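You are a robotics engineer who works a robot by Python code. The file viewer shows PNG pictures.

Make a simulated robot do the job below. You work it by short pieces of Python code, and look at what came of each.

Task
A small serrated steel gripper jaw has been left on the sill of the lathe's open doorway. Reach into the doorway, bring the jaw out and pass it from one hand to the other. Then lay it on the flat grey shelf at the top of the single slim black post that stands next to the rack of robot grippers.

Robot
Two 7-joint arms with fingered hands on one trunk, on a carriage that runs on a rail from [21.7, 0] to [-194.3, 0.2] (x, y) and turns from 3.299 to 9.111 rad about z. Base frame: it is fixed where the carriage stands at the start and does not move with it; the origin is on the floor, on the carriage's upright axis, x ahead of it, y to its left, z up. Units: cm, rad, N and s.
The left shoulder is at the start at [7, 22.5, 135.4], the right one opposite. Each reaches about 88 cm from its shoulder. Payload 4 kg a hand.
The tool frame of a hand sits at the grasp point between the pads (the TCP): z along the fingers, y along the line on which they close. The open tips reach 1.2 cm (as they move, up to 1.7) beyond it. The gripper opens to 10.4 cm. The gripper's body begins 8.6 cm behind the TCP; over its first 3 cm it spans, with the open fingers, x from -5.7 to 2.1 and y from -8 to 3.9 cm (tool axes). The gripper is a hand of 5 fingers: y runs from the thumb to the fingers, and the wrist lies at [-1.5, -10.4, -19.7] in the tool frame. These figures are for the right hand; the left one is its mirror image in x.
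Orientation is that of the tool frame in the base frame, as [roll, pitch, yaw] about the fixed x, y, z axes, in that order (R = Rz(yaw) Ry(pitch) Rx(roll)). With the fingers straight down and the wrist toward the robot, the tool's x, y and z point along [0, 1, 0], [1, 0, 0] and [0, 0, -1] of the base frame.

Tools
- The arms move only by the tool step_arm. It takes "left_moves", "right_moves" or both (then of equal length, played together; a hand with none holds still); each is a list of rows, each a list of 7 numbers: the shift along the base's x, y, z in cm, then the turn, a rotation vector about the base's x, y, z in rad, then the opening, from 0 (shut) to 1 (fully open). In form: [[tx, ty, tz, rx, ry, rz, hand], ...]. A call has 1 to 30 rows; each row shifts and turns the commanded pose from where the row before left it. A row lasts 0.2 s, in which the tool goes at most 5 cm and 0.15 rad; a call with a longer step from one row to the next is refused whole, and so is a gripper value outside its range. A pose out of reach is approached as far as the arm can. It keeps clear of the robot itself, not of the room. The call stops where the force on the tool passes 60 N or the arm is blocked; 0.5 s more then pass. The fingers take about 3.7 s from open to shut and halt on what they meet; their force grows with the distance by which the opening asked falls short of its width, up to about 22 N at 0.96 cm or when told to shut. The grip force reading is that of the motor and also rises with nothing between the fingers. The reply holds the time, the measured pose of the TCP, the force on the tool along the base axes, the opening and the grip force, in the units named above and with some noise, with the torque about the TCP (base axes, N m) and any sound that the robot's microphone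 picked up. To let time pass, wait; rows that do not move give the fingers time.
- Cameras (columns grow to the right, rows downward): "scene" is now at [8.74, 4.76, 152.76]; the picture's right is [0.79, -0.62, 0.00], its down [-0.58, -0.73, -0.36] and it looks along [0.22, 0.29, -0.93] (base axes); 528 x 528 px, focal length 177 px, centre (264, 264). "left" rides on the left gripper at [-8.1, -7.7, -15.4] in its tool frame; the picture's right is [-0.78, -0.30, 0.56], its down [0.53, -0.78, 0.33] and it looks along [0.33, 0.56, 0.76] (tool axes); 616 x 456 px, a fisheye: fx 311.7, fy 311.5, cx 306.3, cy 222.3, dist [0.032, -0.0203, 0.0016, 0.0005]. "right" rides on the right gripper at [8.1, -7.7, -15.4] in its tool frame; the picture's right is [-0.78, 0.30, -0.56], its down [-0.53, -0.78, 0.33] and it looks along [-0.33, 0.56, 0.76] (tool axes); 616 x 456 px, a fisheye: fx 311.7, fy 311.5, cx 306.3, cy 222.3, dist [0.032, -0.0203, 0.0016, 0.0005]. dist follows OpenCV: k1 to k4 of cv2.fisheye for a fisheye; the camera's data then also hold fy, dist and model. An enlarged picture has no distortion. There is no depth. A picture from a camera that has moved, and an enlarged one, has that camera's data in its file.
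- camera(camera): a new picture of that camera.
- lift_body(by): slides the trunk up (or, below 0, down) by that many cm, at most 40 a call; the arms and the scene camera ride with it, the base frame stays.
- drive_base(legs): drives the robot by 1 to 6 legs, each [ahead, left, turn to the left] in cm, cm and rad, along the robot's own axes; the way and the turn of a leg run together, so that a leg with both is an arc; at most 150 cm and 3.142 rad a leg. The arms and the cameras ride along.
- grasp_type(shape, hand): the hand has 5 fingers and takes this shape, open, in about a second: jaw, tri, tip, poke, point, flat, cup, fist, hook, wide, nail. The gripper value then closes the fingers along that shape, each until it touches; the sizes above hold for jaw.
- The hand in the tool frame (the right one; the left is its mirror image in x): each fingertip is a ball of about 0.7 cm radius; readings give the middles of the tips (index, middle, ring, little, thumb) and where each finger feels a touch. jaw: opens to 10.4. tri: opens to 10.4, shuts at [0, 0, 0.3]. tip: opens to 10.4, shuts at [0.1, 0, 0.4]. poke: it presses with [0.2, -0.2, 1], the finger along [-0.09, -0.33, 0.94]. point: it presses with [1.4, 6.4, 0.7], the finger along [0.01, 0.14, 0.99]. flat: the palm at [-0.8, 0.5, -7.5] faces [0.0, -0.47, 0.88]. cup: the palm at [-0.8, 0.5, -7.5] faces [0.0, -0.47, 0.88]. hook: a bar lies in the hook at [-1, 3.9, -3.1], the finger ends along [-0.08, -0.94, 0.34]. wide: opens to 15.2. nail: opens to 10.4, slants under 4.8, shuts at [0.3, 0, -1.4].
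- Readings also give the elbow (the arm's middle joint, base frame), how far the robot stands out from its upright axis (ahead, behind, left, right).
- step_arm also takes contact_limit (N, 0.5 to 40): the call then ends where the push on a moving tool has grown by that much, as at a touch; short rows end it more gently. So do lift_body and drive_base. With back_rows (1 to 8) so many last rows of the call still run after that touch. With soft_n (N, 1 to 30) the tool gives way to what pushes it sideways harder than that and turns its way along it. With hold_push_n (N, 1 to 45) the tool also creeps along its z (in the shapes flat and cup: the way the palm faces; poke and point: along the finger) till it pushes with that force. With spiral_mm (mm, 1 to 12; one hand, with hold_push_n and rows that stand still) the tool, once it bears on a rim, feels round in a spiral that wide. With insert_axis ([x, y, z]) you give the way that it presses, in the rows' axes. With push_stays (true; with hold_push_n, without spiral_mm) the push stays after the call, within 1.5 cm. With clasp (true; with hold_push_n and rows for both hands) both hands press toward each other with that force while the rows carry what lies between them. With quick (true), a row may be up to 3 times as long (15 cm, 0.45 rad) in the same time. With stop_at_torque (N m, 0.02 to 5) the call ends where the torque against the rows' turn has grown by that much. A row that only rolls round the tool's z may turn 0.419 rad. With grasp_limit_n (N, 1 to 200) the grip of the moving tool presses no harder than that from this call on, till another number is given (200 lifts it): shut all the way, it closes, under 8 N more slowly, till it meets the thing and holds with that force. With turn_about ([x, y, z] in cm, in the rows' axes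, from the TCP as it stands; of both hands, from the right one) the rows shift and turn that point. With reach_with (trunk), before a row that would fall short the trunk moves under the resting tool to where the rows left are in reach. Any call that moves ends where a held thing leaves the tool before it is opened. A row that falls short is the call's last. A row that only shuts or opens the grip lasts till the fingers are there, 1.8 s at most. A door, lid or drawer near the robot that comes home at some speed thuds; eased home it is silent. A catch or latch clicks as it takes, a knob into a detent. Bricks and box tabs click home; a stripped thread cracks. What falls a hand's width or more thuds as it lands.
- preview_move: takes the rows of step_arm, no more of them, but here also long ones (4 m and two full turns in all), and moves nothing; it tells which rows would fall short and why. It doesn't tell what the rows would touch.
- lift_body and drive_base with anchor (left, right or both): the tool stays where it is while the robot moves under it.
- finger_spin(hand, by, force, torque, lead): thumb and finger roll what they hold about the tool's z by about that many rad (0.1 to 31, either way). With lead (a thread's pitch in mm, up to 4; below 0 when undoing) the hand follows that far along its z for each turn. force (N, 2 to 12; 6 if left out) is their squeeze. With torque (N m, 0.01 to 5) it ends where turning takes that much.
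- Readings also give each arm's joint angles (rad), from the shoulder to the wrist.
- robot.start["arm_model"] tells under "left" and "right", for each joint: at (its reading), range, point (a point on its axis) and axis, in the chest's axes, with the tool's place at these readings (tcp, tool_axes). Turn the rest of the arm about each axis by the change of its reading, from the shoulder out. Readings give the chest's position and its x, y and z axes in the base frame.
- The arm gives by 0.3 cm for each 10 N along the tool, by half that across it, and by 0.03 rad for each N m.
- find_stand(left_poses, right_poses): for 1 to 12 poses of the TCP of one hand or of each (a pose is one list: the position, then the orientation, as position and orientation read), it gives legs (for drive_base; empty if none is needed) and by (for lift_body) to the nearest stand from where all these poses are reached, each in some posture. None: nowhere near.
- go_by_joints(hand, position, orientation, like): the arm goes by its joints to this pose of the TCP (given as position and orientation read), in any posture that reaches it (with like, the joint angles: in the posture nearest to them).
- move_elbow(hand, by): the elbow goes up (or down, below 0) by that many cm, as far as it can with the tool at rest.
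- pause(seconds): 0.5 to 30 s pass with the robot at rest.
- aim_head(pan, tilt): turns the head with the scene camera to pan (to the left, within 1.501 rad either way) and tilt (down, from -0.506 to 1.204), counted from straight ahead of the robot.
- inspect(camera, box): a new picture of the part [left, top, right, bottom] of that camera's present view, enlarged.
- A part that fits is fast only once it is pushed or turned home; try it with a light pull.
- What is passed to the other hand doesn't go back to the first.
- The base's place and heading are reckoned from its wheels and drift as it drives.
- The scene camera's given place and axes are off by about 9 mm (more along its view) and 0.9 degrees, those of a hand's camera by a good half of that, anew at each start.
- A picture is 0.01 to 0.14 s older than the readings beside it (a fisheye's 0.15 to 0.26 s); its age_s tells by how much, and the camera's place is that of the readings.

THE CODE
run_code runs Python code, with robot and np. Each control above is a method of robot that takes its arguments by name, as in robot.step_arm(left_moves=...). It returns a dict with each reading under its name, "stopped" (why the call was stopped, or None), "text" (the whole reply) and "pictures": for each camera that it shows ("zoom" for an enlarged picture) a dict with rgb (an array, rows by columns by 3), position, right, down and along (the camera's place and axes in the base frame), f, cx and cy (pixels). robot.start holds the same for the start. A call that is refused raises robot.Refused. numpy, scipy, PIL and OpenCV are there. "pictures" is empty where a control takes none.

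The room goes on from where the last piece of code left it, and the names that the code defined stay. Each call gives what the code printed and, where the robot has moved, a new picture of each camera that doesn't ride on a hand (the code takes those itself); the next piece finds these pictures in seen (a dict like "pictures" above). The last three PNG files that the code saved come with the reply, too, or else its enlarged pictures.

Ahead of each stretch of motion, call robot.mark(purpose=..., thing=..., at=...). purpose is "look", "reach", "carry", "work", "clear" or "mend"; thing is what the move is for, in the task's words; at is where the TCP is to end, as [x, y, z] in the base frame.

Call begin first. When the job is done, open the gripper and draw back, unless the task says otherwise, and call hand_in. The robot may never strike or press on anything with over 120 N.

Request:
begin()

```text
The code runs in /workdir/runs/start0.
time: 0.0
left_position: [51.46, 8.09, 140.05]
left_orientation: [-3.14, 0.0, 1.571]
left_contact_force: [-0.6, -0.3, 0.2]
left_ft_torque: [0.0, 0.0, 0.0]
left_gripper_width: 10.36
left_grip_force: 0.0
left_shape: jaw
left_fingertips: [[-0.55, 5.79, 0.32], [1.18, 5.9, 0.37], [2.8, 5.98, 0.01], [4.29, 5.7, -1.93], [0.09, -5.83, 0.18]]
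left_joint angles: [1.922, 0.529, -1.23, 1.815, 1.363, -1.808, 1.218]
left_elbow: [34.87, 37.97, 146.36]
right_position: [38.99, -27.89, 98.08]
right_orientation: [3.141, 0.0, 1.57]
right_contact_force: [0.0, -0.8, -0.2]
right_ft_torque: [-0.04, 0.03, 0.0]
right_gripper_width: 10.37
right_grip_force: 0.1
right_shape: jaw
right_fingertips: [[0.6, 5.77, 0.34], [-1.13, 5.91, 0.4], [-2.76, 5.9, 0.0], [-4.32, 5.74, -1.93], [0.07, -5.93, 0.14]]
right_joint angles: [-0.283, 0.314, 0.12, 2.368, 0.286, -1.438, 0.145]
right_elbow: [-0.17, -33.3, 103.97]
trunk travel left (down, up): [-84.9, 9.1]
robot x, y, heading: [-0.01, -0.03, 0.001]
stands out: [59.1, 216.3, 45.1, 39.6]
chest position: [0.11, 0.04, 135.4]
chest axes: [[1.0, 0.0, 0.0], [0.0, 1.0, 0.0], [0.0, 0.0, 1.0]]
head pan, tilt: [0.906, 1.201]
at 0 s; pictures: scene
```

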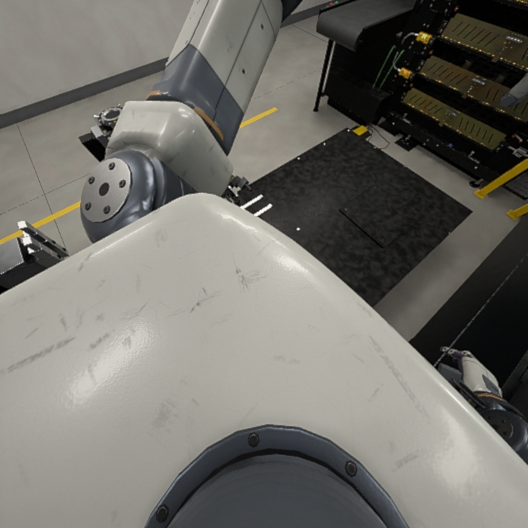

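```python
import json
s=robot.start
for k,v in s.items():
    if k not in('pictures',): print(k, v)
from PIL import Image
def save(p,name):
    Image.fromarray(np.asarray(p['rgb']).astype(np.uint8)).save(name)
for c in ['left','right']:
    r=robot.camera(camera=c)
    p=r['pictures'][c]
    print({k:v for k,v in p.items() if k!='rgb'})
    save(p,c+'.png')
```

```text
stopped None
text time: 0.0
left_position: [51.46, 8.09, 140.05]
left_orientation: [-3.14, 0.0, 1.571]
left_contact_force: [-0.6, -0.3, 0.2]
left_ft_torque: [0.0, 0.0, 0.0]
left_gripper_width: 10.36
left_grip_force: 0.0
left_shape: jaw
left_fingertips: [[-0.55, 5.79, 0.32], [1.18, 5.9, 0.37], [2.8, 5.98, 0.01], [4.29, 5.7, -1.93], [0.09, -5.83, 0.18]]
left_joint angles: [1.922, 0.529, -1.23, 1.815, 1.363, -1.808, 1.218]
left_elbow: [34.87, 37.97, 146.36]
right_position: [38.99, -27.89, 98.08]
right_orientation: [3.141, 0.0, 1.57]
right_contact_force: [0.0, -0.8, -0.2]
right_ft_torque: [-0.04, 0.03, 0.0]
right_gripper_width: 10.37
right_grip_force: 0.1
right_shape: jaw
right_fingertips: [[0.6, 5.77, 0.34], [-1.13, 5.91, 0.4], [-2.76, 5.9, 0.0], [-4.32, 5.74, -1.93], [0.07, -5.93, 0.14]]
right_joint angles: [-0.283, 0.314, 0.12, 2.368, 0.286, -1.438, 0.145]
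right_elbow: [-0.17, -33.3, 103.97]
trunk travel left (down, up): [-84.9, 9.1]
robot x, y, heading: [-0.01, -0.03, 0.001]
stands out: [59.1, 216.3, 45.1, 39.6]
chest position: [0.11, 0.04, 135.4]
chest axes: [[1.0, 0.0, 0.0], [0.0, 1.0, 0.0], [0.0, 0.0, 1.0]]
head pan, tilt: [0.906, 1.201]
time 0.0
left_position [51.46, 8.09, 140.05]
left_orientation [-3.14, 0.0, 1.571]
left_contact_force [-0.6, -0.3, 0.2]
left_ft_torque [0.0, 0.0, 0.0]
left_gripper_width 10.36
left_grip_force 0.0
left_shape jaw
left_fingertips [[-0.55, 5.79, 0.32], [1.18, 5.9, 0.37], [2.8, 5.98, 0.01], [4.29, 5.7, -1.93], [0.09, -5.83, 0.18]]
left_joint angles [1.922, 0.529, -1.23, 1.815, 1.363, -1.808, 1.218]
left_elbow [34.87, 37.97, 146.36]
right_position [38.99, -27.89, 98.08]
right_orientation [3.141, 0.0, 1.57]
right_contact_force [0.0, -0.8, -0.2]
right_ft_torque [-0.04, 0.03, 0.0]
right_gripper_width 10.37
right_grip_force 0.1
right_shape jaw
right_fingertips [[0.6, 5.77, 0.34], [-1.13, 5.91, 0.4], [-2.76, 5.9, 0.0], [-4.32, 5.74, -1.93], [0.07, -5.93, 0.14]]
right_joint angles [-0.283, 0.314, 0.12, 2.368, 0.286, -1.438, 0.145]
right_elbow [-0.17, -33.3, 103.97]
trunk travel left (down, up) [-84.9, 9.1]
robot x, y, heading [-0.01, -0.03, 0.001]
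stands out [59.1, 216.3, 45.1, 39.6]
chest position [0.11, 0.04, 135.4]
chest axes [[1.0, 0.0, 0.0], [0.0, 1.0, 0.0], [0.0, 0.0, 1.0]]
head pan, tilt [0.906, 1.201]
arm_model {'left': {'at': [1.92126, 0.52918, -1.23133, 1.81427, 1.36328, -1.80851, 1.21841], 'range': [[-1.15192, 2.96706], [-0.40143, 2.56563], [-2.56563, 2.56563], [0.03491, 2.51327], [-2.86234, 2.86234], [-2.00713, 2.00713], [-3.00197, 3.00197]], 'point': [[7.0, 15.5, 0.0], [7.0, 22.5, 0.0], [15.27, 27.65, 3.02], [35.23, 38.03, 11.03], [38.27, 29.29, 15.84], [41.04, 9.45, 24.34], [44.35, 9.45, 19.94]], 'axis': [[0.0, -1.0, 0.0], [-0.3433, 0.0, 0.9392], [-0.8108, -0.5048, -0.2964], [0.4816, -0.2875, -0.8279], [-0.1274, 0.9117, -0.3907], [-0.7492, -0.3466, -0.5645], [-0.6017, -0.0002, 0.7987]], 'slides': [False, False, False, False, False, False, False], 'tcp': [51.48, 7.95, 4.61], 'tool_axes': [[-0.0013, 1.0, -0.0008], [1.0, 0.0013, -0.0001], [-0.0001, -0.0008, -1.0]]}, 'right': {'at': [-0.28239, 0.31486, 0.11973, 2.36876, 0.28606, -1.43885, 0.14399], 'range': [[-1.15192, 2.96706], [-0.40143, 2.56563], [-2.56563, 2.56563], [0.03491, 2.51327], [-2.86234, 2.86234], [-2.00713, 2.00713], [-3.00197, 3.00197]], 'point': [[7.0, -15.5, 0.0], [7.0, -22.5, 0.0], [4.29, -25.66, -9.31], [-0.08, -33.26, -31.53], [9.76, -32.39, -28.18], [28.53, -29.3, -17.62], [31.84, -29.3, -22.01]], 'axis': [[0.0, -1.0, 0.0], [-0.9604, 0.0, 0.2787], [-0.265, -0.3097, -0.9132], [-0.0291, -0.944, 0.3286], [0.8626, 0.1424, 0.4854], [0.1147, -0.9896, 0.0866], [0.6019, -0.0001, -0.7986]], 'slides': [False, False, False, False, False, False, False], 'tcp': [38.98, -27.8, -37.34], 'tool_axes': [[0.0, 1.0, -0.0002], [1.0, 0.0, 0.0001], [0.0001, -0.0002, -1.0]]}}
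{'position': array([ 43.83,  -0.25, 155.51]), 'right': array([-0.295 , -0.7771, -0.5559]), 'down': array([-0.7775,  0.5335, -0.3332]), 'along': array([ 0.5555,  0.3339, -0.7615]), 'f': 311.7, 'cx': 306.3, 'cy': 222.3, 'fy': 311.5, 'dist': array([ 0.032 , -0.0203,  0.0016,  0.0005]), 'model': 'fisheye', 'age_s': 0.214}
{'position': array([ 31.34, -19.61, 113.42]), 'right': array([ 0.2965, -0.7761,  0.5565]), 'down': array([-0.7766, -0.5352, -0.3325]), 'along': array([ 0.5559, -0.3336, -0.7613]), 'f': 311.7, 'cx': 306.3, 'cy': 222.3, 'fy': 311.5, 'dist': array([ 0.032 , -0.0203,  0.0016,  0.0005]), 'model': 'fisheye', 'age_s': 0.173}
at 0 s; pictures: left.png, right.png
```

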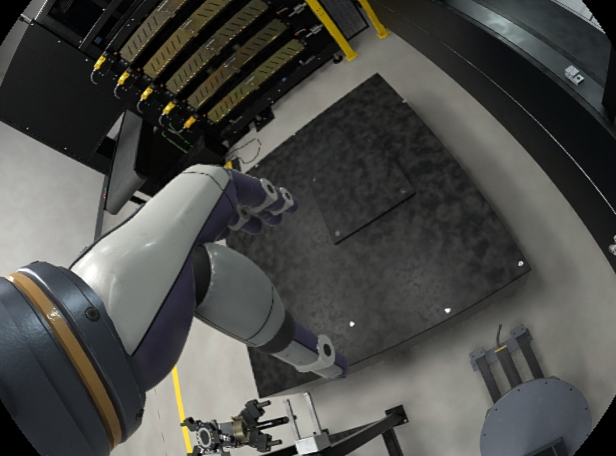

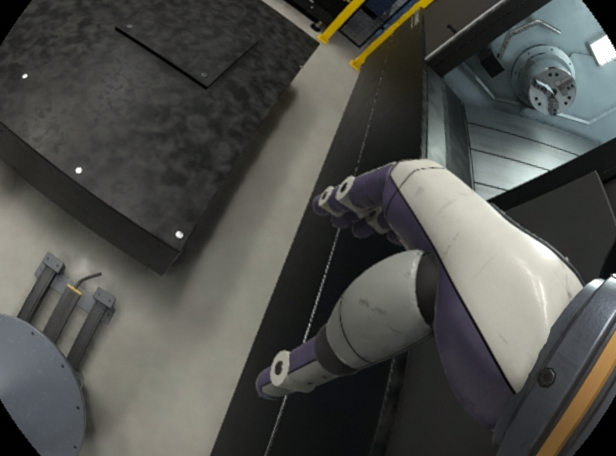

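```python
r=robot.inspect(camera='left',box=[530,30,616,116]); save(r['pictures']['zoom'],'z1.png'); Z_L0=r['pictures']['zoom']
print({k:v for k,v in Z_L0.items() if k!='rgb'})
robot.mark(purpose='look',thing='lathe doorway',at=[38.99,-27.89,98.08])
r=robot.aim_head(pan=-0.6,tilt=0.55)
print(r['text'])
print({k:v for k,v in r['pictures']['scene'].items() if k!='rgb'})
```

```text
{'position': array([ 43.83,  -0.25, 155.51]), 'right': array([-0.295 , -0.7771, -0.5559]), 'down': array([-0.7775,  0.5335, -0.3332]), 'along': array([ 0.5555,  0.3339, -0.7615]), 'f': 359.1, 'cx': -154.2, 'cy': 769.8, 'age_s': 0.214}
time: 2.0
left_position: [51.46, 8.09, 140.05]
left_orientation: [-3.14, 0.0, 1.571]
left_contact_force: [0.1, 0.2, 0.0]
left_ft_torque: [0.01, 0.02, 0.02]
left_gripper_width: 10.36
left_grip_force: 0.1
left_shape: jaw
left_fingertips: [[-0.55, 5.79, 0.32], [1.18, 5.9, 0.37], [2.8, 5.98, 0.01], [4.29, 5.7, -1.93], [0.09, -5.83, 0.18]]
left_joint angles: [1.922, 0.529, -1.23, 1.815, 1.363, -1.808, 1.218]
left_elbow: [34.87, 37.97, 146.36]
right_position: [38.99, -27.89, 98.08]
right_orientation: [3.141, 0.0, 1.57]
right_contact_force: [0.4, 0.1, -1.1]
right_ft_torque: [0.02, 0.07, 0.01]
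right_gripper_width: 10.37
right_grip_force: 0.0
right_shape: jaw
right_fingertips: [[0.6, 5.77, 0.34], [-1.13, 5.91, 0.4], [-2.76, 5.9, 0.0], [-4.32, 5.74, -1.93], [0.07, -5.93, 0.14]]
right_joint angles: [-0.283, 0.314, 0.12, 2.368, 0.286, -1.438, 0.145]
right_elbow: [-0.17, -33.3, 103.97]
trunk travel left (down, up): [-84.9, 9.1]
robot x, y, heading: [-0.01, -0.03, 0.001]
stands out: [59.1, 216.3, 45.1, 39.6]
chest position: [0.11, 0.04, 135.4]
chest axes: [[1.0, 0.0, 0.0], [0.0, 1.0, 0.0], [0.0, 0.0, 1.0]]
head pan, tilt: [-0.602, 0.55]
Traceback (most recent call last):
  File "code2", line 7, in <module>
    print({k:v for k,v in r['pictures']['scene'].items() if k!='rgb'})
                          ~~~~~~~~~~~~~^^^^^^^^^
KeyError: 'scene'
at 2 s; pictures: scene, z1.png
```

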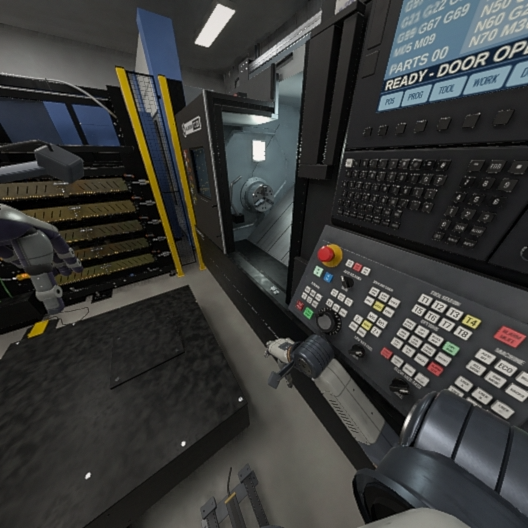

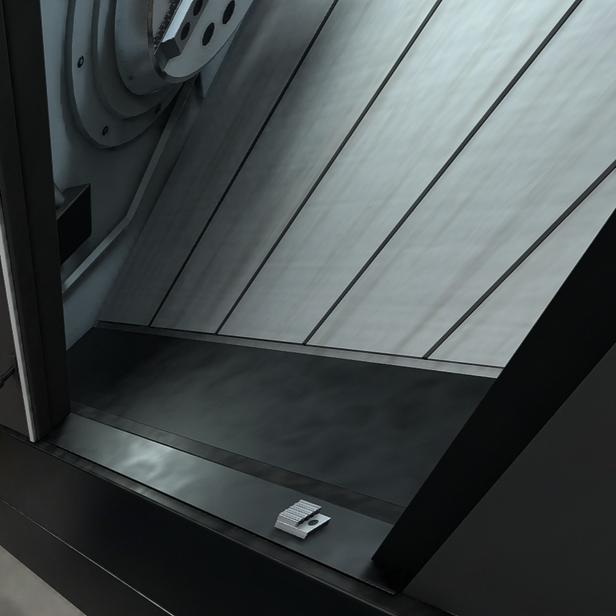

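```python
import cv2
from scipy.spatial.transform import Rotation as Rot
def meta(p): return {k:v for k,v in p.items() if k!='rgb'}
def ray(p,u,v):
    if p.get('model')=='fisheye':
        K=np.array([[p['f'],0,p['cx']],[0,p['fy'],p['cy']],[0,0,1]])
        x=(u-p['cx'])/p['f']; y=(v-p['cy'])/p['fy']
        td=np.hypot(x,y); t=td; k=p['dist']
        for _ in range(30):
            t=td/(1+k[0]*t**2+k[1]*t**4+k[2]*t**6+k[3]*t**8)
        s_=np.sin(t)/max(td,1e-9)
        d=x*s_*np.array(p['right'])+y*s_*np.array(p['down'])+np.cos(t)*np.array(p['along'])
    else:
        d=(u-p['cx'])/p['f']*np.array(p['right'])+(v-p['cy'])/p.get('fy',p['f'])*np.array(p['down'])+np.array(p['along'])
    return np.array(p['position'],float), d/np.linalg.norm(d)
def proj(p,X):
    d=np.array(X,float)-np.array(p['position'])
    x,y,z=d@np.array(p['right']),d@np.array(p['down']),d@np.array(p['along'])
    if p.get('model')=='fisheye':
        r=np.hypot(x,y); t=np.arctan2(r,z); k=p['dist']
        td=t*(1+k[0]*t**2+k[1]*t**4+k[2]*t**6+k[3]*t**8)
        return np.array([p['cx']+p['f']*td*x/r,p['cy']+p['fy']*td*y/r])
    return np.array([p['cx']+p['f']*x/z,p['cy']+p.get('fy',p['f'])*y/z])
def tri(*rays):
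    A=np.zeros((3,3));b=np.zeros(3)
    for o,d in rays:
        M=np.eye(3)-np.outer(d,d);A+=M;b+=M@o
    X=np.linalg.solve(A,b)
    return X,[round(float(np.linalg.norm(np.cross(X-o,d))),2) for o,d in rays]
def onz(p,u,v,z):
    o,d=ray(p,u,v); return o+d*(z-o[2])/d[2]
def onp(p,u,v,ax,val):
    o,d=ray(p,u,v); return o+d*(val-o[ax])/d[ax]
def zoom(cam,box,name):
    p=robot.inspect(camera=cam,box=[int(b) for b in box])['pictures']['zoom']; save(p,name); return p
np.set_printoptions(precision=2,suppress=True)
S1=seen['scene'];print(meta(S1))
Z_S1=zoom('scene',[200,210,320,330],'z1.png');print(meta(Z_S1))
Z_L1=zoom('left',[555,55,595,95],'z2.png');print(meta(Z_L1))
Z_R1=zoom('right',[400,40,600,240],'z3.png');print(meta(Z_R1))
```

```text
{'position': array([ 13.31,  -5.7 , 158.2 ]), 'right': array([-0.57, -0.82,  0.  ]), 'down': array([-0.43,  0.3 , -0.85]), 'along': array([ 0.7 , -0.48, -0.52]), 'f': 176.9, 'cx': 264.0, 'cy': 264.0, 'age_s': 0.031}
{'position': array([ 13.31,  -5.7 , 158.2 ]), 'right': array([-0.57, -0.82,  0.  ]), 'down': array([-0.43,  0.3 , -0.85]), 'along': array([ 0.7 , -0.48, -0.52]), 'f': 778.5, 'cx': 281.6, 'cy': 237.6, 'age_s': 0.031}
{'position': array([ 43.83,  -0.25, 155.51]), 'right': array([-0.29, -0.78, -0.56]), 'down': array([-0.78,  0.53, -0.33]), 'along': array([ 0.56,  0.33, -0.76]), 'f': 1387.1, 'cx': -1507.3, 'cy': 1309.3, 'age_s': 0.222}
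{'position': array([ 31.34, -19.61, 113.42]), 'right': array([ 0.3 , -0.78,  0.56]), 'down': array([-0.78, -0.54, -0.33]), 'along': array([ 0.56, -0.33, -0.76]), 'f': 460.1, 'cx': -142.6, 'cy': 524.8, 'age_s': 0.181}
at 2 s; pictures: z1.png, z2.png, z3.png
```

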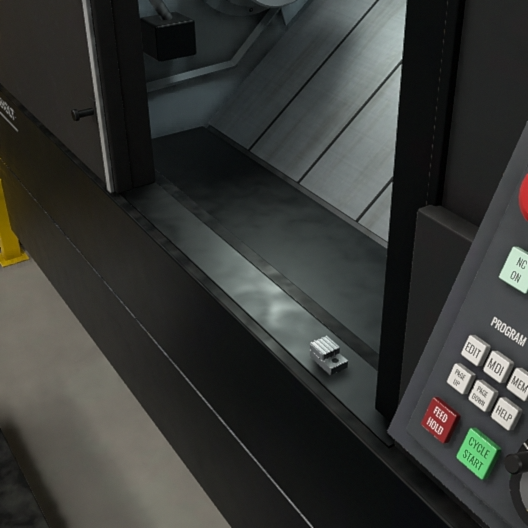

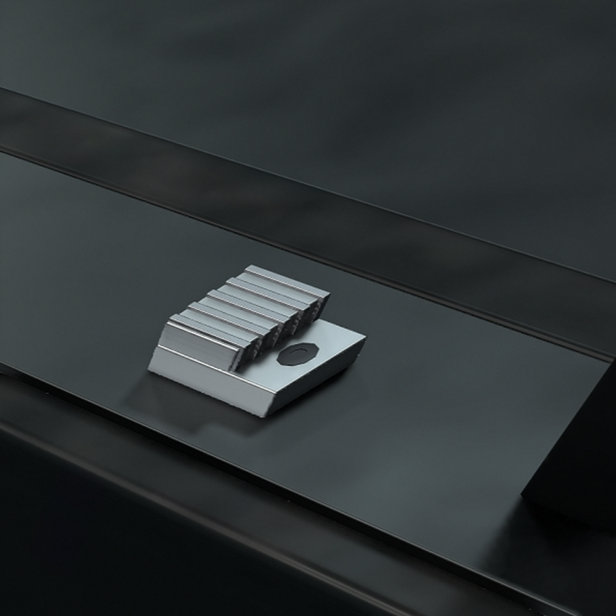

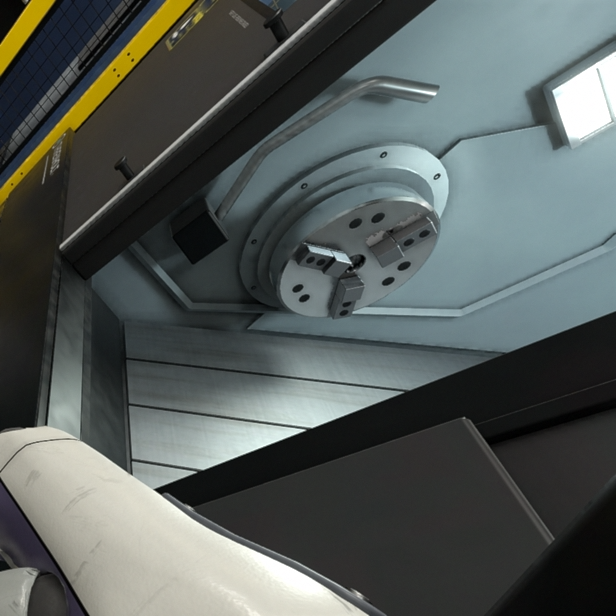

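```python
Z_S2=zoom('scene',[255,271,295,311],'z1.png');print(meta(Z_S2))
print(tri(ray(Z_S1,334,359),ray(Z_L1,298,353)))
# door left bottom corner
print(tri(ray(Z_S1,111,191),ray(Z_L0,33,441),ray(Z_R1,61,247)))
print(tri(ray(Z_S1,155,181),ray(Z_L0,70,412),ray(Z_R1,89,277)))
print('right post inner bottom',tri(ray(Z_S1,376,408),ray(Z_L0,372,558)))
print('right post outer bottom',tri(ray(Z_S1,388,425),ray(Z_L0,393,594)))
Z_S3=zoom('scene',[160,0,420,260],'z2.png')
Z_S4=zoom('scene',[240,200,460,420],'z3.png')
```

```text
{'position': array([ 13.31,  -5.7 , 158.2 ]), 'right': array([-0.57, -0.82,  0.  ]), 'down': array([-0.43,  0.3 , -0.85]), 'along': array([ 0.7 , -0.48, -0.52]), 'f': 2335.6, 'cx': 118.8, 'cy': -92.4, 'age_s': 0.031}
(array([ 90.05, -68.68,  73.82]), [0.32, 0.32])
(array([158.38, -58.82,  78.57]), [1.21, 0.89, 0.41])
(array([155.62, -68.07,  79.57]), [1.28, 1.05, 0.45])
right post inner bottom (array([ 79.55, -69.07,  71.07]), [0.24, 0.24])
right post outer bottom (array([ 70.64, -62.28,  77.21]), [1.45, 1.45])
at 2 s; pictures: z1.png, z2.png, z3.png
```

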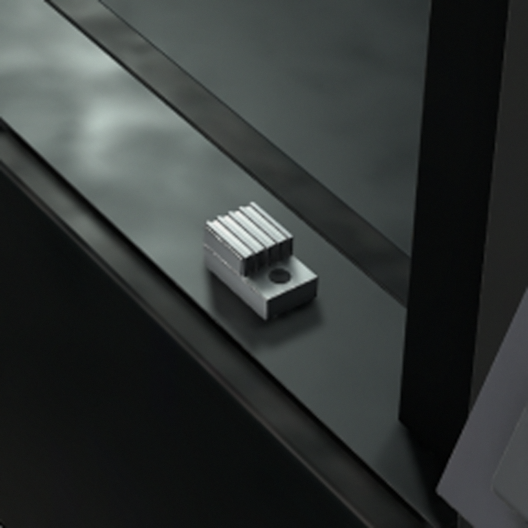

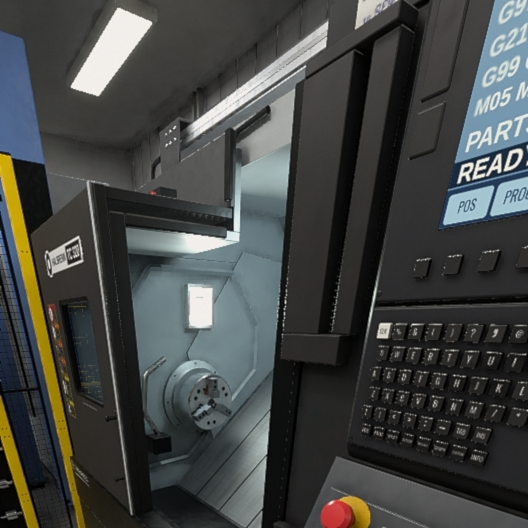

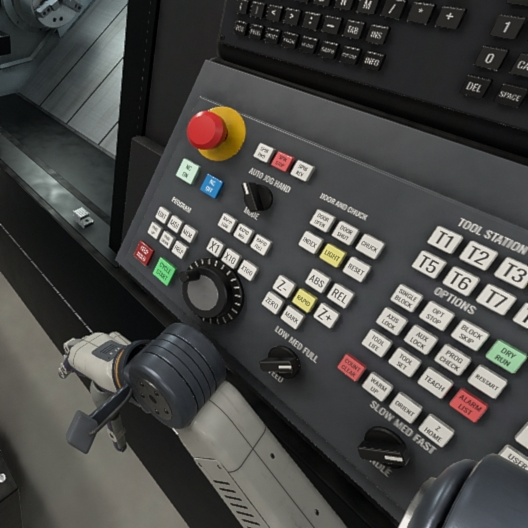

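```python
Z_L2=zoom('left',[160,330,440,456],'z1.png');print(meta(Z_L2))
L0=robot.camera(camera='left')['pictures']['left']; R0=robot.camera(camera='right')['pictures']['right']
Z_L3=zoom('left',[490,60,616,300],'z2.png');print(meta(Z_L3))
robot.mark(purpose='look',thing='slim black post next to the rack of robot grippers',at=[51.46,8.09,140.05])
r=robot.aim_head(pan=1.45,tilt=0.55)
```

```text
{'position': array([ 43.83,  -0.25, 155.51]), 'right': array([-0.29, -0.78, -0.56]), 'down': array([-0.78,  0.53, -0.33]), 'along': array([ 0.56,  0.33, -0.76]), 'f': 512.9, 'cx': 324.3, 'cy': -43.6, 'age_s': 0.222}
{'position': array([ 43.83,  -0.25, 155.51]), 'right': array([-0.29, -0.78, -0.56]), 'down': array([-0.78,  0.53, -0.33]), 'along': array([ 0.56,  0.33, -0.76]), 'f': 467.2, 'cx': -262.0, 'cy': 434.4, 'age_s': 0.222}
at 4 s; pictures: scene, z1.png, z2.png
```

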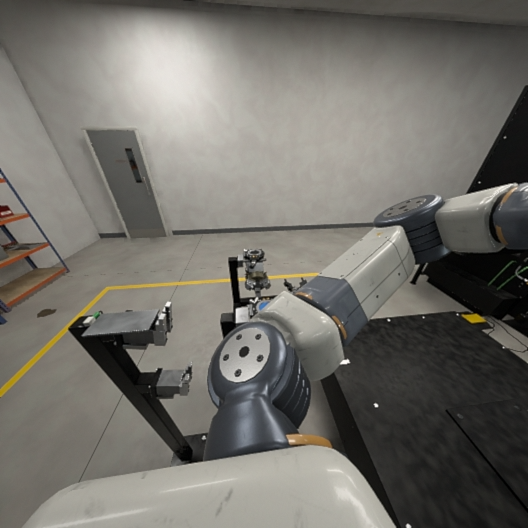

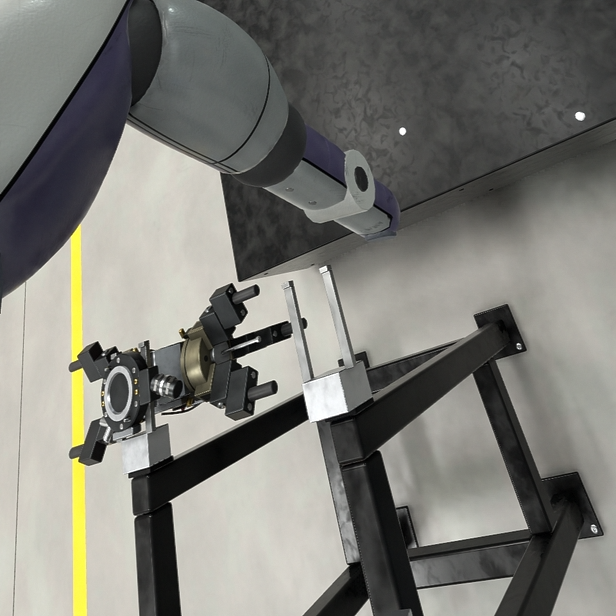

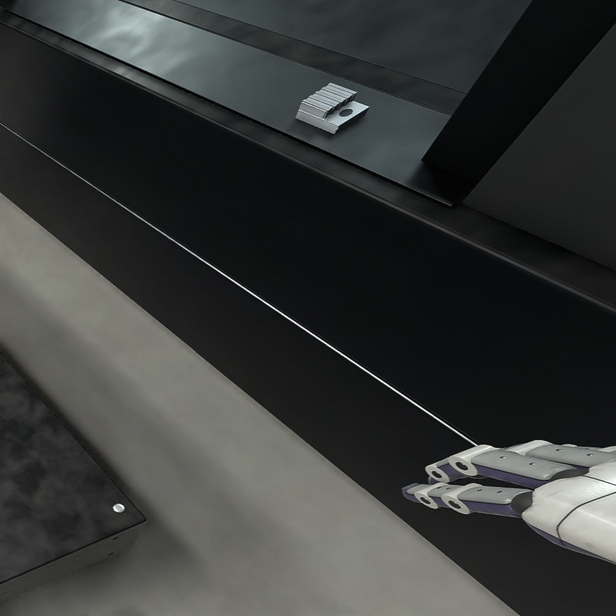

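```python
S2=seen['scene'];print(meta(S2))
Z_P1=zoom('scene',[60,280,200,420],'z1.png');print(meta(Z_P1))
Z_P2=zoom('scene',[50,230,310,490],'z2.png')
print('post foot',onz(S2,186,455,0))
for z in [90,100,110,120]:
    print(z,[onz(S2,u,v,z) for u,v in [(83,336),(103,313),(158,310),(151,329)]])
S0=robot.start['pictures']['scene']
Image.fromarray(S0['rgb'][180:330,0:150].astype(np.uint8)).resize((750,750),Image.BICUBIC).save('z3.png')
```

```text
{'position': array([  6.22,   9.99, 158.2 ]), 'right': array([ 0.99, -0.12,  0.  ]), 'down': array([-0.06, -0.52, -0.85]), 'along': array([ 0.1 ,  0.85, -0.52]), 'f': 176.9, 'cx': 264.0, 'cy': 264.0, 'age_s': 0.044}
{'position': array([  6.22,   9.99, 158.2 ]), 'right': array([ 0.99, -0.12,  0.  ]), 'down': array([-0.06, -0.52, -0.85]), 'along': array([ 0.1 ,  0.85, -0.52]), 'f': 667.3, 'cx': 769.4, 'cy': -60.3, 'age_s': 0.044}
post foot [-37.95  47.3    0.  ]
90 [array([-67.4 ,  69.57,  90.  ]), array([-67.33,  83.11,  90.  ]), array([-40.36,  81.89,  90.  ]), array([-39.02,  69.86,  90.  ])]
100 [array([-56.6 ,  60.84, 100.  ]), array([-56.54,  72.39, 100.  ]), array([-33.53,  71.35, 100.  ]), array([-32.39,  61.08, 100.  ])]
110 [array([-45.81,  52.1 , 110.  ]), array([-45.76,  61.67, 110.  ]), array([-26.7 ,  60.81, 110.  ]), array([-25.75,  52.3 , 110.  ])]
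120 [array([-35.01,  43.36, 120.  ]), array([-34.97,  50.95, 120.  ]), array([-19.87,  50.26, 120.  ]), array([-19.12,  43.52, 120.  ])]
at 4 s; pictures: z1.png, z2.png, z3.png
```

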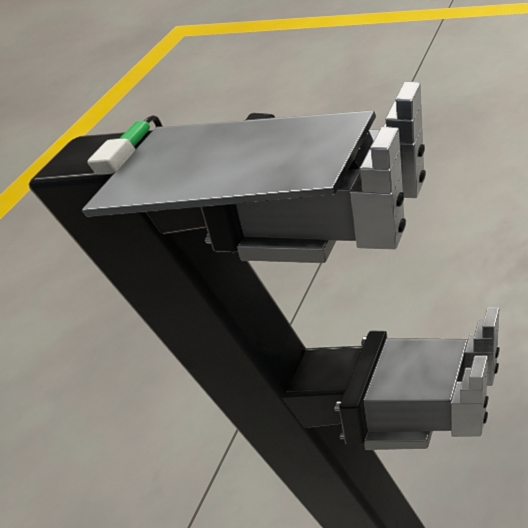

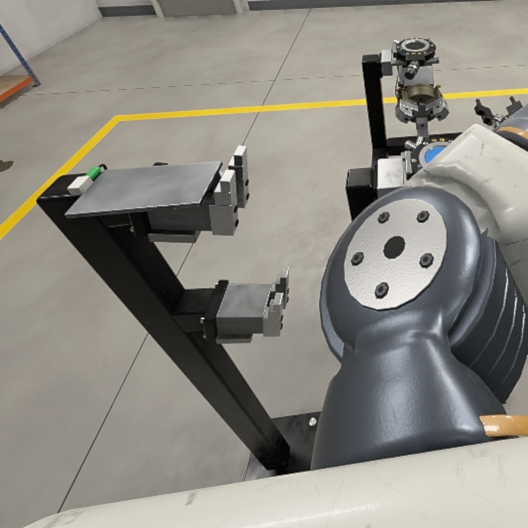

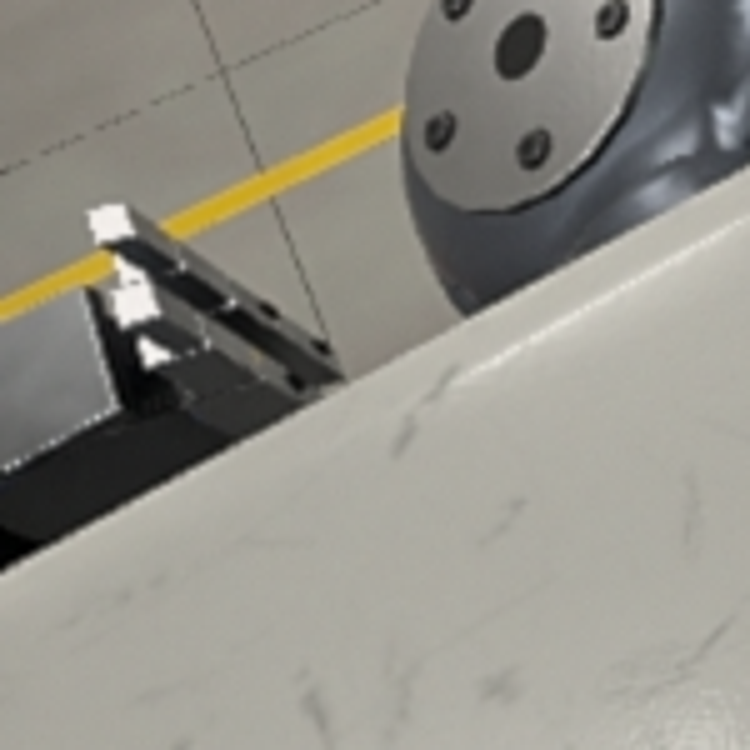

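```python
print('shelf',tri(ray(S0,17.3,237.1),ray(Z_P1,374,111)),tri(ray(S0,23.3,261.7),ray(Z_P1,333,187)))
print('rack feet',onz(Z_L2,500,330,0),onz(Z_L2,570,505,0),onz(Z_L2,355,370,0),onz(Z_L2,400,530,0))
for z in [80,90,100,110]: print(z,onz(Z_L2,290,285,z),onz(Z_L2,325,268,z),onz(Z_L2,320,400,z))
print('gripper top',tri(ray(Z_L2,118,390),ray(Z_P2,414,45)))
print('platform corner',tri(ray(L0,531,268),ray(R0,181,249)), tri(ray(L0,521,263),ray(R0,179,234),ray(S1,240.5,399)))
robot.mark(purpose='look',thing='lathe doorway',at=[38.99,-27.89,98.08])
r=robot.aim_head(pan=-0.95,tilt=0.7)
```

```text
shelf (array([-17.25,  46.53, 123.66]), [0.11, 0.11]) (array([-16.88,  39.57, 124.35]), [0.11, 0.11])
rack feet [29.27 59.14  0.  ] [-3.06 59.54  0.  ] [ 30.8  104.68   0.  ] [ -1.89 104.06   0.  ]
80 [50.04 58.34 80.  ] [50.31 51.17 80.  ] [35.56 57.68 80.  ]
90 [49.22 50.58 90.  ] [49.45 44.36 90.  ] [36.65 50.01 90.  ]
100 [ 48.39  42.82 100.  ] [ 48.59  37.55 100.  ] [ 37.75  42.34 100.  ]
110 [ 47.57  35.06 110.  ] [ 47.73  30.74 110.  ] [ 38.85  34.67 110.  ]
gripper top (array([ 25.21,  11.29, 152.53]), [19.29, 19.29])
platform corner (array([ 58.76, -23.48,  34.81]), [0.22, 0.22]) (array([ 62.65, -21.49,  31.74]), [0.15, 0.69, 0.81])
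at 7 s; pictures: scene
```

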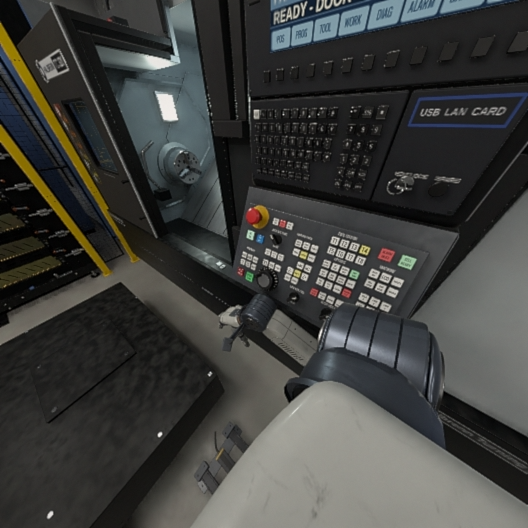

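```python
S3=seen['scene'];print(meta(S3))
Z_A1=zoom('scene',[200,180,320,300],'z1.png');print(meta(Z_A1))
Z_A2=zoom('scene',[200,244,240,284],'z2.png')
Z_A3=zoom('scene',[120,80,300,300],'z3.png')
```

```text
{'position': array([ 10.53,  -7.71, 156.74]), 'right': array([-0.81, -0.58,  0.  ]), 'down': array([-0.37,  0.52, -0.77]), 'along': array([ 0.45, -0.62, -0.64]), 'f': 176.9, 'cx': 264.0, 'cy': 264.0, 'age_s': 0.021}
{'position': array([ 10.53,  -7.71, 156.74]), 'right': array([-0.81, -0.58,  0.  ]), 'down': array([-0.37,  0.52, -0.77]), 'along': array([ 0.45, -0.62, -0.64]), 'f': 778.5, 'cx': 281.6, 'cy': 369.6, 'age_s': 0.021}
at 7 s; pictures: z1.png, z2.png, z3.png
```

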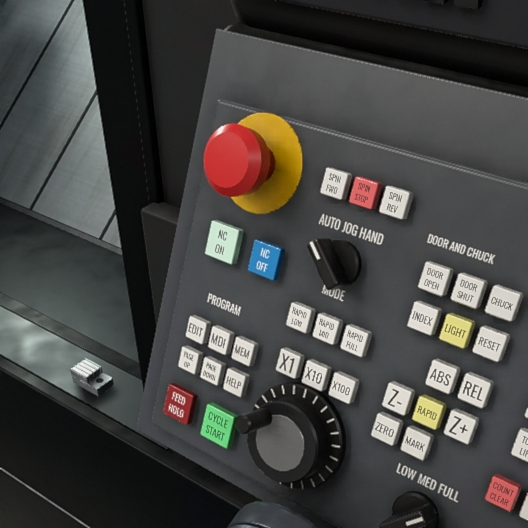

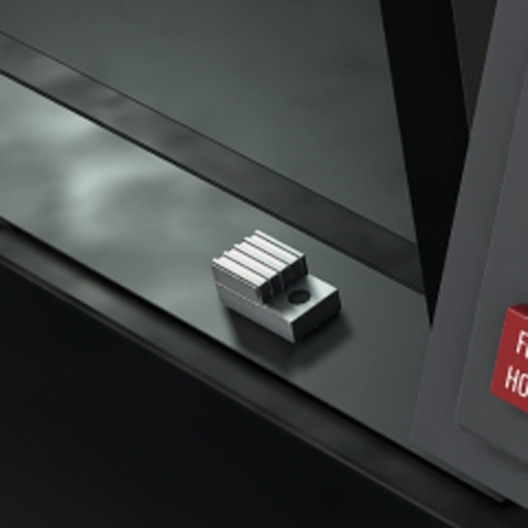

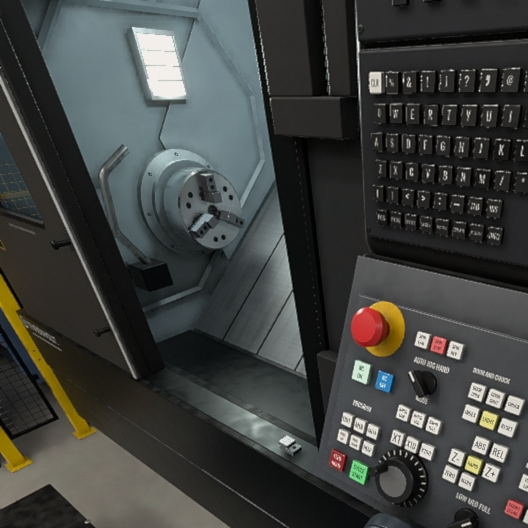

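```python
print('panel LL',tri(ray(Z_S1,388,430),ray(Z_A1,138,428)))
print('panel UL',tri(ray(Z_S4,206,60),ray(Z_A1,217,29)))
print('estop',tri(ray(Z_S4,203,131),ray(Z_A1,229,160)))
print('cycle start',tri(ray(Z_S1,476,452),ray(Z_A1,216,424)))
print('feed hold',tri(ray(Z_S1,437,420),ray(Z_A1,178,404)))
print('rapid',tri(ray(Z_S4,303,300),ray(Z_A1,427,412)))
print('count clear',tri(ray(Z_S4,351,368),ray(Z_A1,502,494)))
def Rdown(az,tilt=0.0,roll=0.0):
    # tool y (thumb->fingers) along azimuth az, z down, tilted forward by tilt, rolled about y by roll
    y=np.array([np.cos(az),np.sin(az),0]);z=np.array([0,0,-1.]);x=np.cross(y,z)
    R=np.column_stack([x,y,z])
    return R@Rot.from_rotvec([-tilt,0,0]).as_matrix()@Rot.from_rotvec([0,roll,0]).as_matrix()
def rpy(R): return Rot.from_matrix(R).as_euler('xyz').tolist()
print(Rdown(0,0.3))
for az in [-1.7,-0.15]:
  for t in [0,0.3,0.6]:
    r=robot.find_stand(right_poses=[[90,-67,76]+rpy(Rdown(az,t))])
    print('R',az,t,r['text'][:300])
    r=robot.find_stand(left_poses=[[90,-67,76]+rpy(Rdown(az,t))])
    print('L',az,t,r['text'][:300])
```

```text
panel LL (array([ 39.7 , -32.19, 120.86]), [0.1, 0.1])
panel UL (array([ 39.11, -41.6 , 143.79]), [0.05, 0.05])
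estop (array([ 33.61, -35.48, 140.  ]), [0.01, 0.01])
cycle start (array([ 32.18, -31.53, 125.92]), [0.05, 0.05])
feed hold (array([ 35.81, -32.26, 124.96]), [0.04, 0.04])
rapid (array([ 20.95, -34.45, 130.76]), [0.05, 0.05])
count clear (array([ 16.19, -33.2 , 129.1 ]), [0.06, 0.06])
[[ 0.    0.96  0.3 ]
 [ 1.    0.    0.  ]
 [ 0.    0.3  -0.96]]
R -1.7 0 legs: None
by: None
L -1.7 0 legs: None
by: None
R -1.7 0.3 legs: [[21.76, -0.02, 0.0], [0.0, 0.0, 0.524]]
by: -40.0
L -1.7 0.3 legs: None
by: None
R -1.7 0.6 legs: [[21.76, -0.02, 0.0], [0.0, 0.0, 0.524]]
by: -50.0
L -1.7 0.6 legs: None
by: None
R -0.15 0 legs: None
by: None
L -0.15 0 legs: None
by: None
R -0.15 0.3 legs: [[21.76, -0.02, 0.0], [0.0, 0.0, 0.262]]
by: -40.0
L -0.15 0.3 legs: None
by: None
R -0.15 0.6 legs: [[21.76, -0.02, 0.0], [0.0, 0.0, 0.262]]
by: -50.0
L -0.15 0.6 legs: [[21.76, -0.02, 0.0], [0.0, 0.0, -1.571]]
by: -50.0
at 7 s; pictures: scene
```

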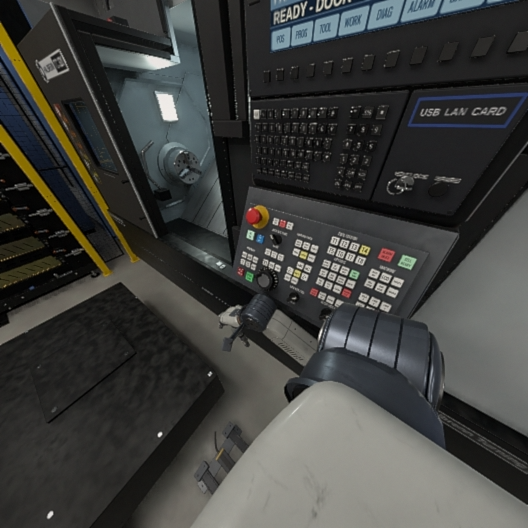

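```python
Z_R2=zoom('right',[480,130,616,330],'z1.png');print(meta(Z_R2))
o,d1=ray(Z_R1,480,616);_,d2=ray(Z_R1,616,480);n=np.cross(d1,d2);n/=np.linalg.norm(n);print(n)
o2,d=ray(Z_S1,388,430);t=((o-o2)@n)/(d@n);print(o2+t*d)
def bright(p,name,g=0.5):
    a=np.asarray(p['rgb']).astype(float)/255
    Image.fromarray((255*a**g).astype(np.uint8)).save(name)
bright(Z_R2,'z1.png');bright(Z_S1,'z2.png');bright(Z_L3,'z3.png')
```

```text
{'position': array([ 31.34, -19.61, 113.42]), 'right': array([ 0.3 , -0.78,  0.56]), 'down': array([-0.78, -0.54, -0.33]), 'along': array([ 0.56, -0.33, -0.76]), 'f': 600.8, 'cx': -358.5, 'cy': 281.1, 'age_s': 0.205}
[-0.64 -0.38  0.67]
[ 43.41 -35.98 115.71]
at 7 s; pictures: z1.png, z2.png, z3.png
```

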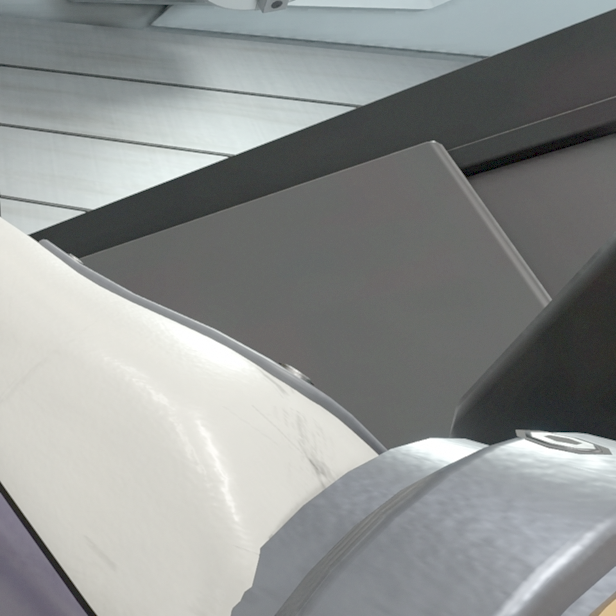

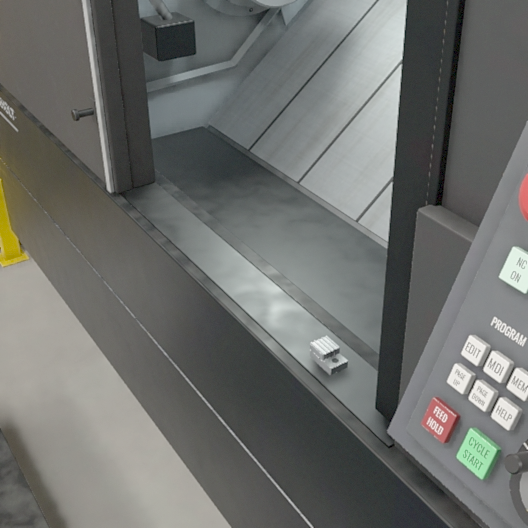

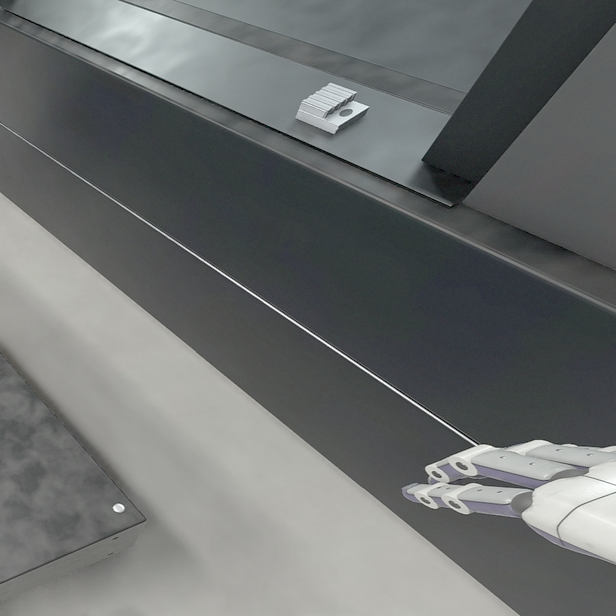

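```python
def brief(r,hands=('left','right')):
    print('t',r['time'],'stopped',r['stopped'],'base',r['robot x, y, heading'],'chest',r['chest position'])
    for h in hands:
        print(h,r[h+'_position'],r[h+'_orientation'],'F',r[h+'_contact_force'],'T',r[h+'_ft_torque'],'w',r[h+'_gripper_width'],'g',r[h+'_grip_force'],'q',r[h+'_joint angles'],'elb',r[h+'_elbow'])
    known=set(robot.start.keys())
    for k in r:
        if k not in known: print(k,r[k])
robot.mark(purpose='reach',thing='serrated steel gripper jaw',at=[39,-27.9,58.1])
r=robot.lift_body(by=-40);brief(r);last=r
S4=robot.camera(camera='scene')['pictures']['scene']
print(proj(S4,[88,-67,76]))
c=proj(S4,[88,-67,76])
Z_B1=zoom('scene',[c[0]-60,c[1]-60,c[0]+60,c[1]+60],'z1.png')
Z_B2=zoom('scene',[c[0]-20,c[1]-20,c[0]+20,c[1]+20],'z2.png')
L1=robot.camera(camera='left')['pictures']['left'];save(L1,'z3.png')
```

```text
t 12.4 stopped None base [-0.01, -0.03, 0.001] chest [0.06, -0.03, 95.51]
left [51.54, 7.9, 100.22] [-3.14, 0.0, 1.569] F [-0.6, -0.5, 0.5] T [-0.05, -0.02, 0.02] w 10.36 g 0.1 q [1.923, 0.529, -1.23, 1.812, 1.365, -1.81, 1.216] elb [35.1, 37.87, 106.47]
right [38.89, -27.78, 58.16] [3.141, 0.0, 1.57] F [0.5, 1.1, 0.4] T [0.01, 0.0, 0.01] w 10.37 g 0.0 q [-0.281, 0.316, 0.12, 2.372, 0.288, -1.442, 0.145] elb [-0.09, -33.07, 64.0]
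[212.48 211.77]
at 12 s; pictures: scene, z1.png, z2.png, z3.png
```

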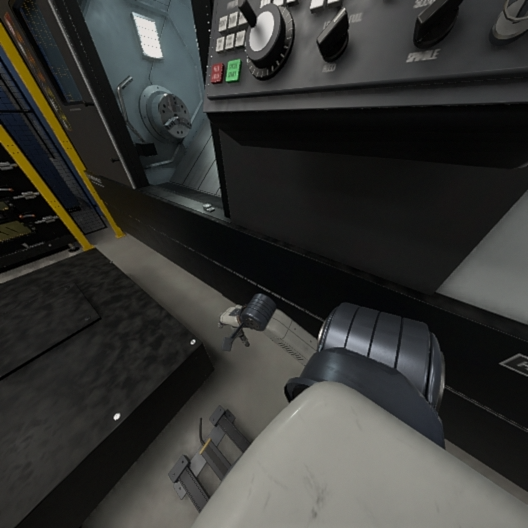

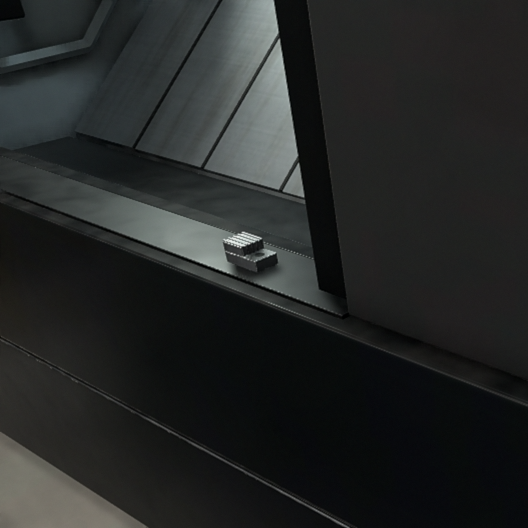

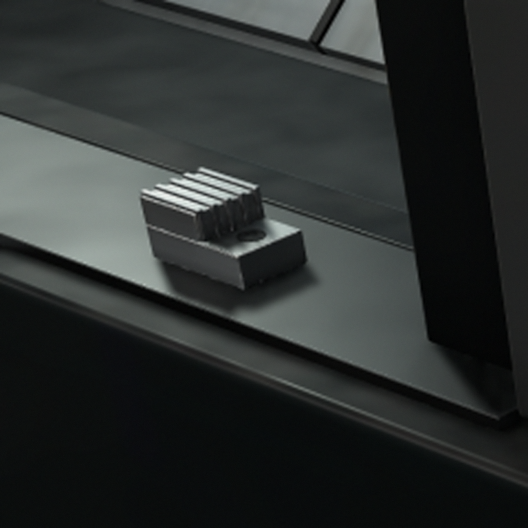

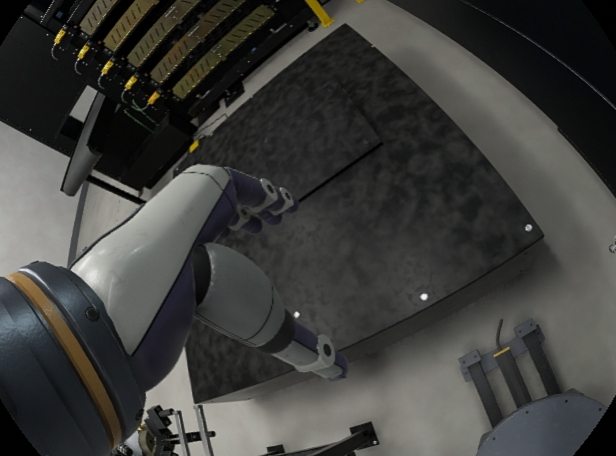

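```python
print('hole',tri(ray(Z_A2,299.5,296),ray(Z_B2,252,236)))
print('c1 top',tri(ray(Z_A2,291,320),ray(Z_B2,240,258)))
print('c1 bot',tri(ray(Z_A2,294,343),ray(Z_B2,245,290)))
print('c2 top',tri(ray(Z_A2,338,291),ray(Z_B2,302,230)))
print('top far',tri(ray(Z_A2,257,230),ray(Z_B2,201,167)))
print('top left',tri(ray(Z_A2,212,259),ray(Z_B2,141,190)))
print('panel LL',tri(ray(Z_A1,138,428),ray(S4,205,97)))
print('cycle',tri(ray(Z_A1,216,424),ray(S4,233,71)))
print('handle',tri(ray(Z_A1,243,424),ray(S4,243,3)))
print('platform',tri(ray(L0,521,263),ray(L1,528.5,228)),tri(ray(S3,210,374),ray(S4,193,342)))
Z_L4=zoom('left',[120,330,400,456],'z1.png')
Z_B3=zoom('scene',[160,40,400,280],'z2.png');bright(Z_B3,'z2.png')
bright(Z_B1,'z3.png')
```

```text
hole (array([ 85.58, -64.68,  79.02]), [0.04, 0.04])
c1 top (array([ 84.8 , -63.3 ,  78.78]), [0.03, 0.03])
c1 bot (array([ 84.44, -62.94,  77.68]), [0.02, 0.02])
c2 top (array([ 84.11, -65.99,  79.18]), [0.03, 0.03])
top far (array([ 89.82, -66.07,  80.42]), [0.04, 0.04])
top left (array([ 90.  , -63.14,  80.37]), [0.03, 0.03])
panel LL (array([ 40.98, -33.57, 118.97]), [0.27, 0.27])
cycle (array([ 35.28, -34.85, 121.49]), [0.04, 0.04])
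handle (array([ 30.98, -32.46, 125.8 ]), [0.0, 0.0])
platform (array([ 62.7 , -21.21,  33.08]), [0.16, 0.16]) (array([ 59.88, -20.54,  37.  ]), [0.03, 0.03])
at 12 s; pictures: z1.png, z2.png, z3.png
```

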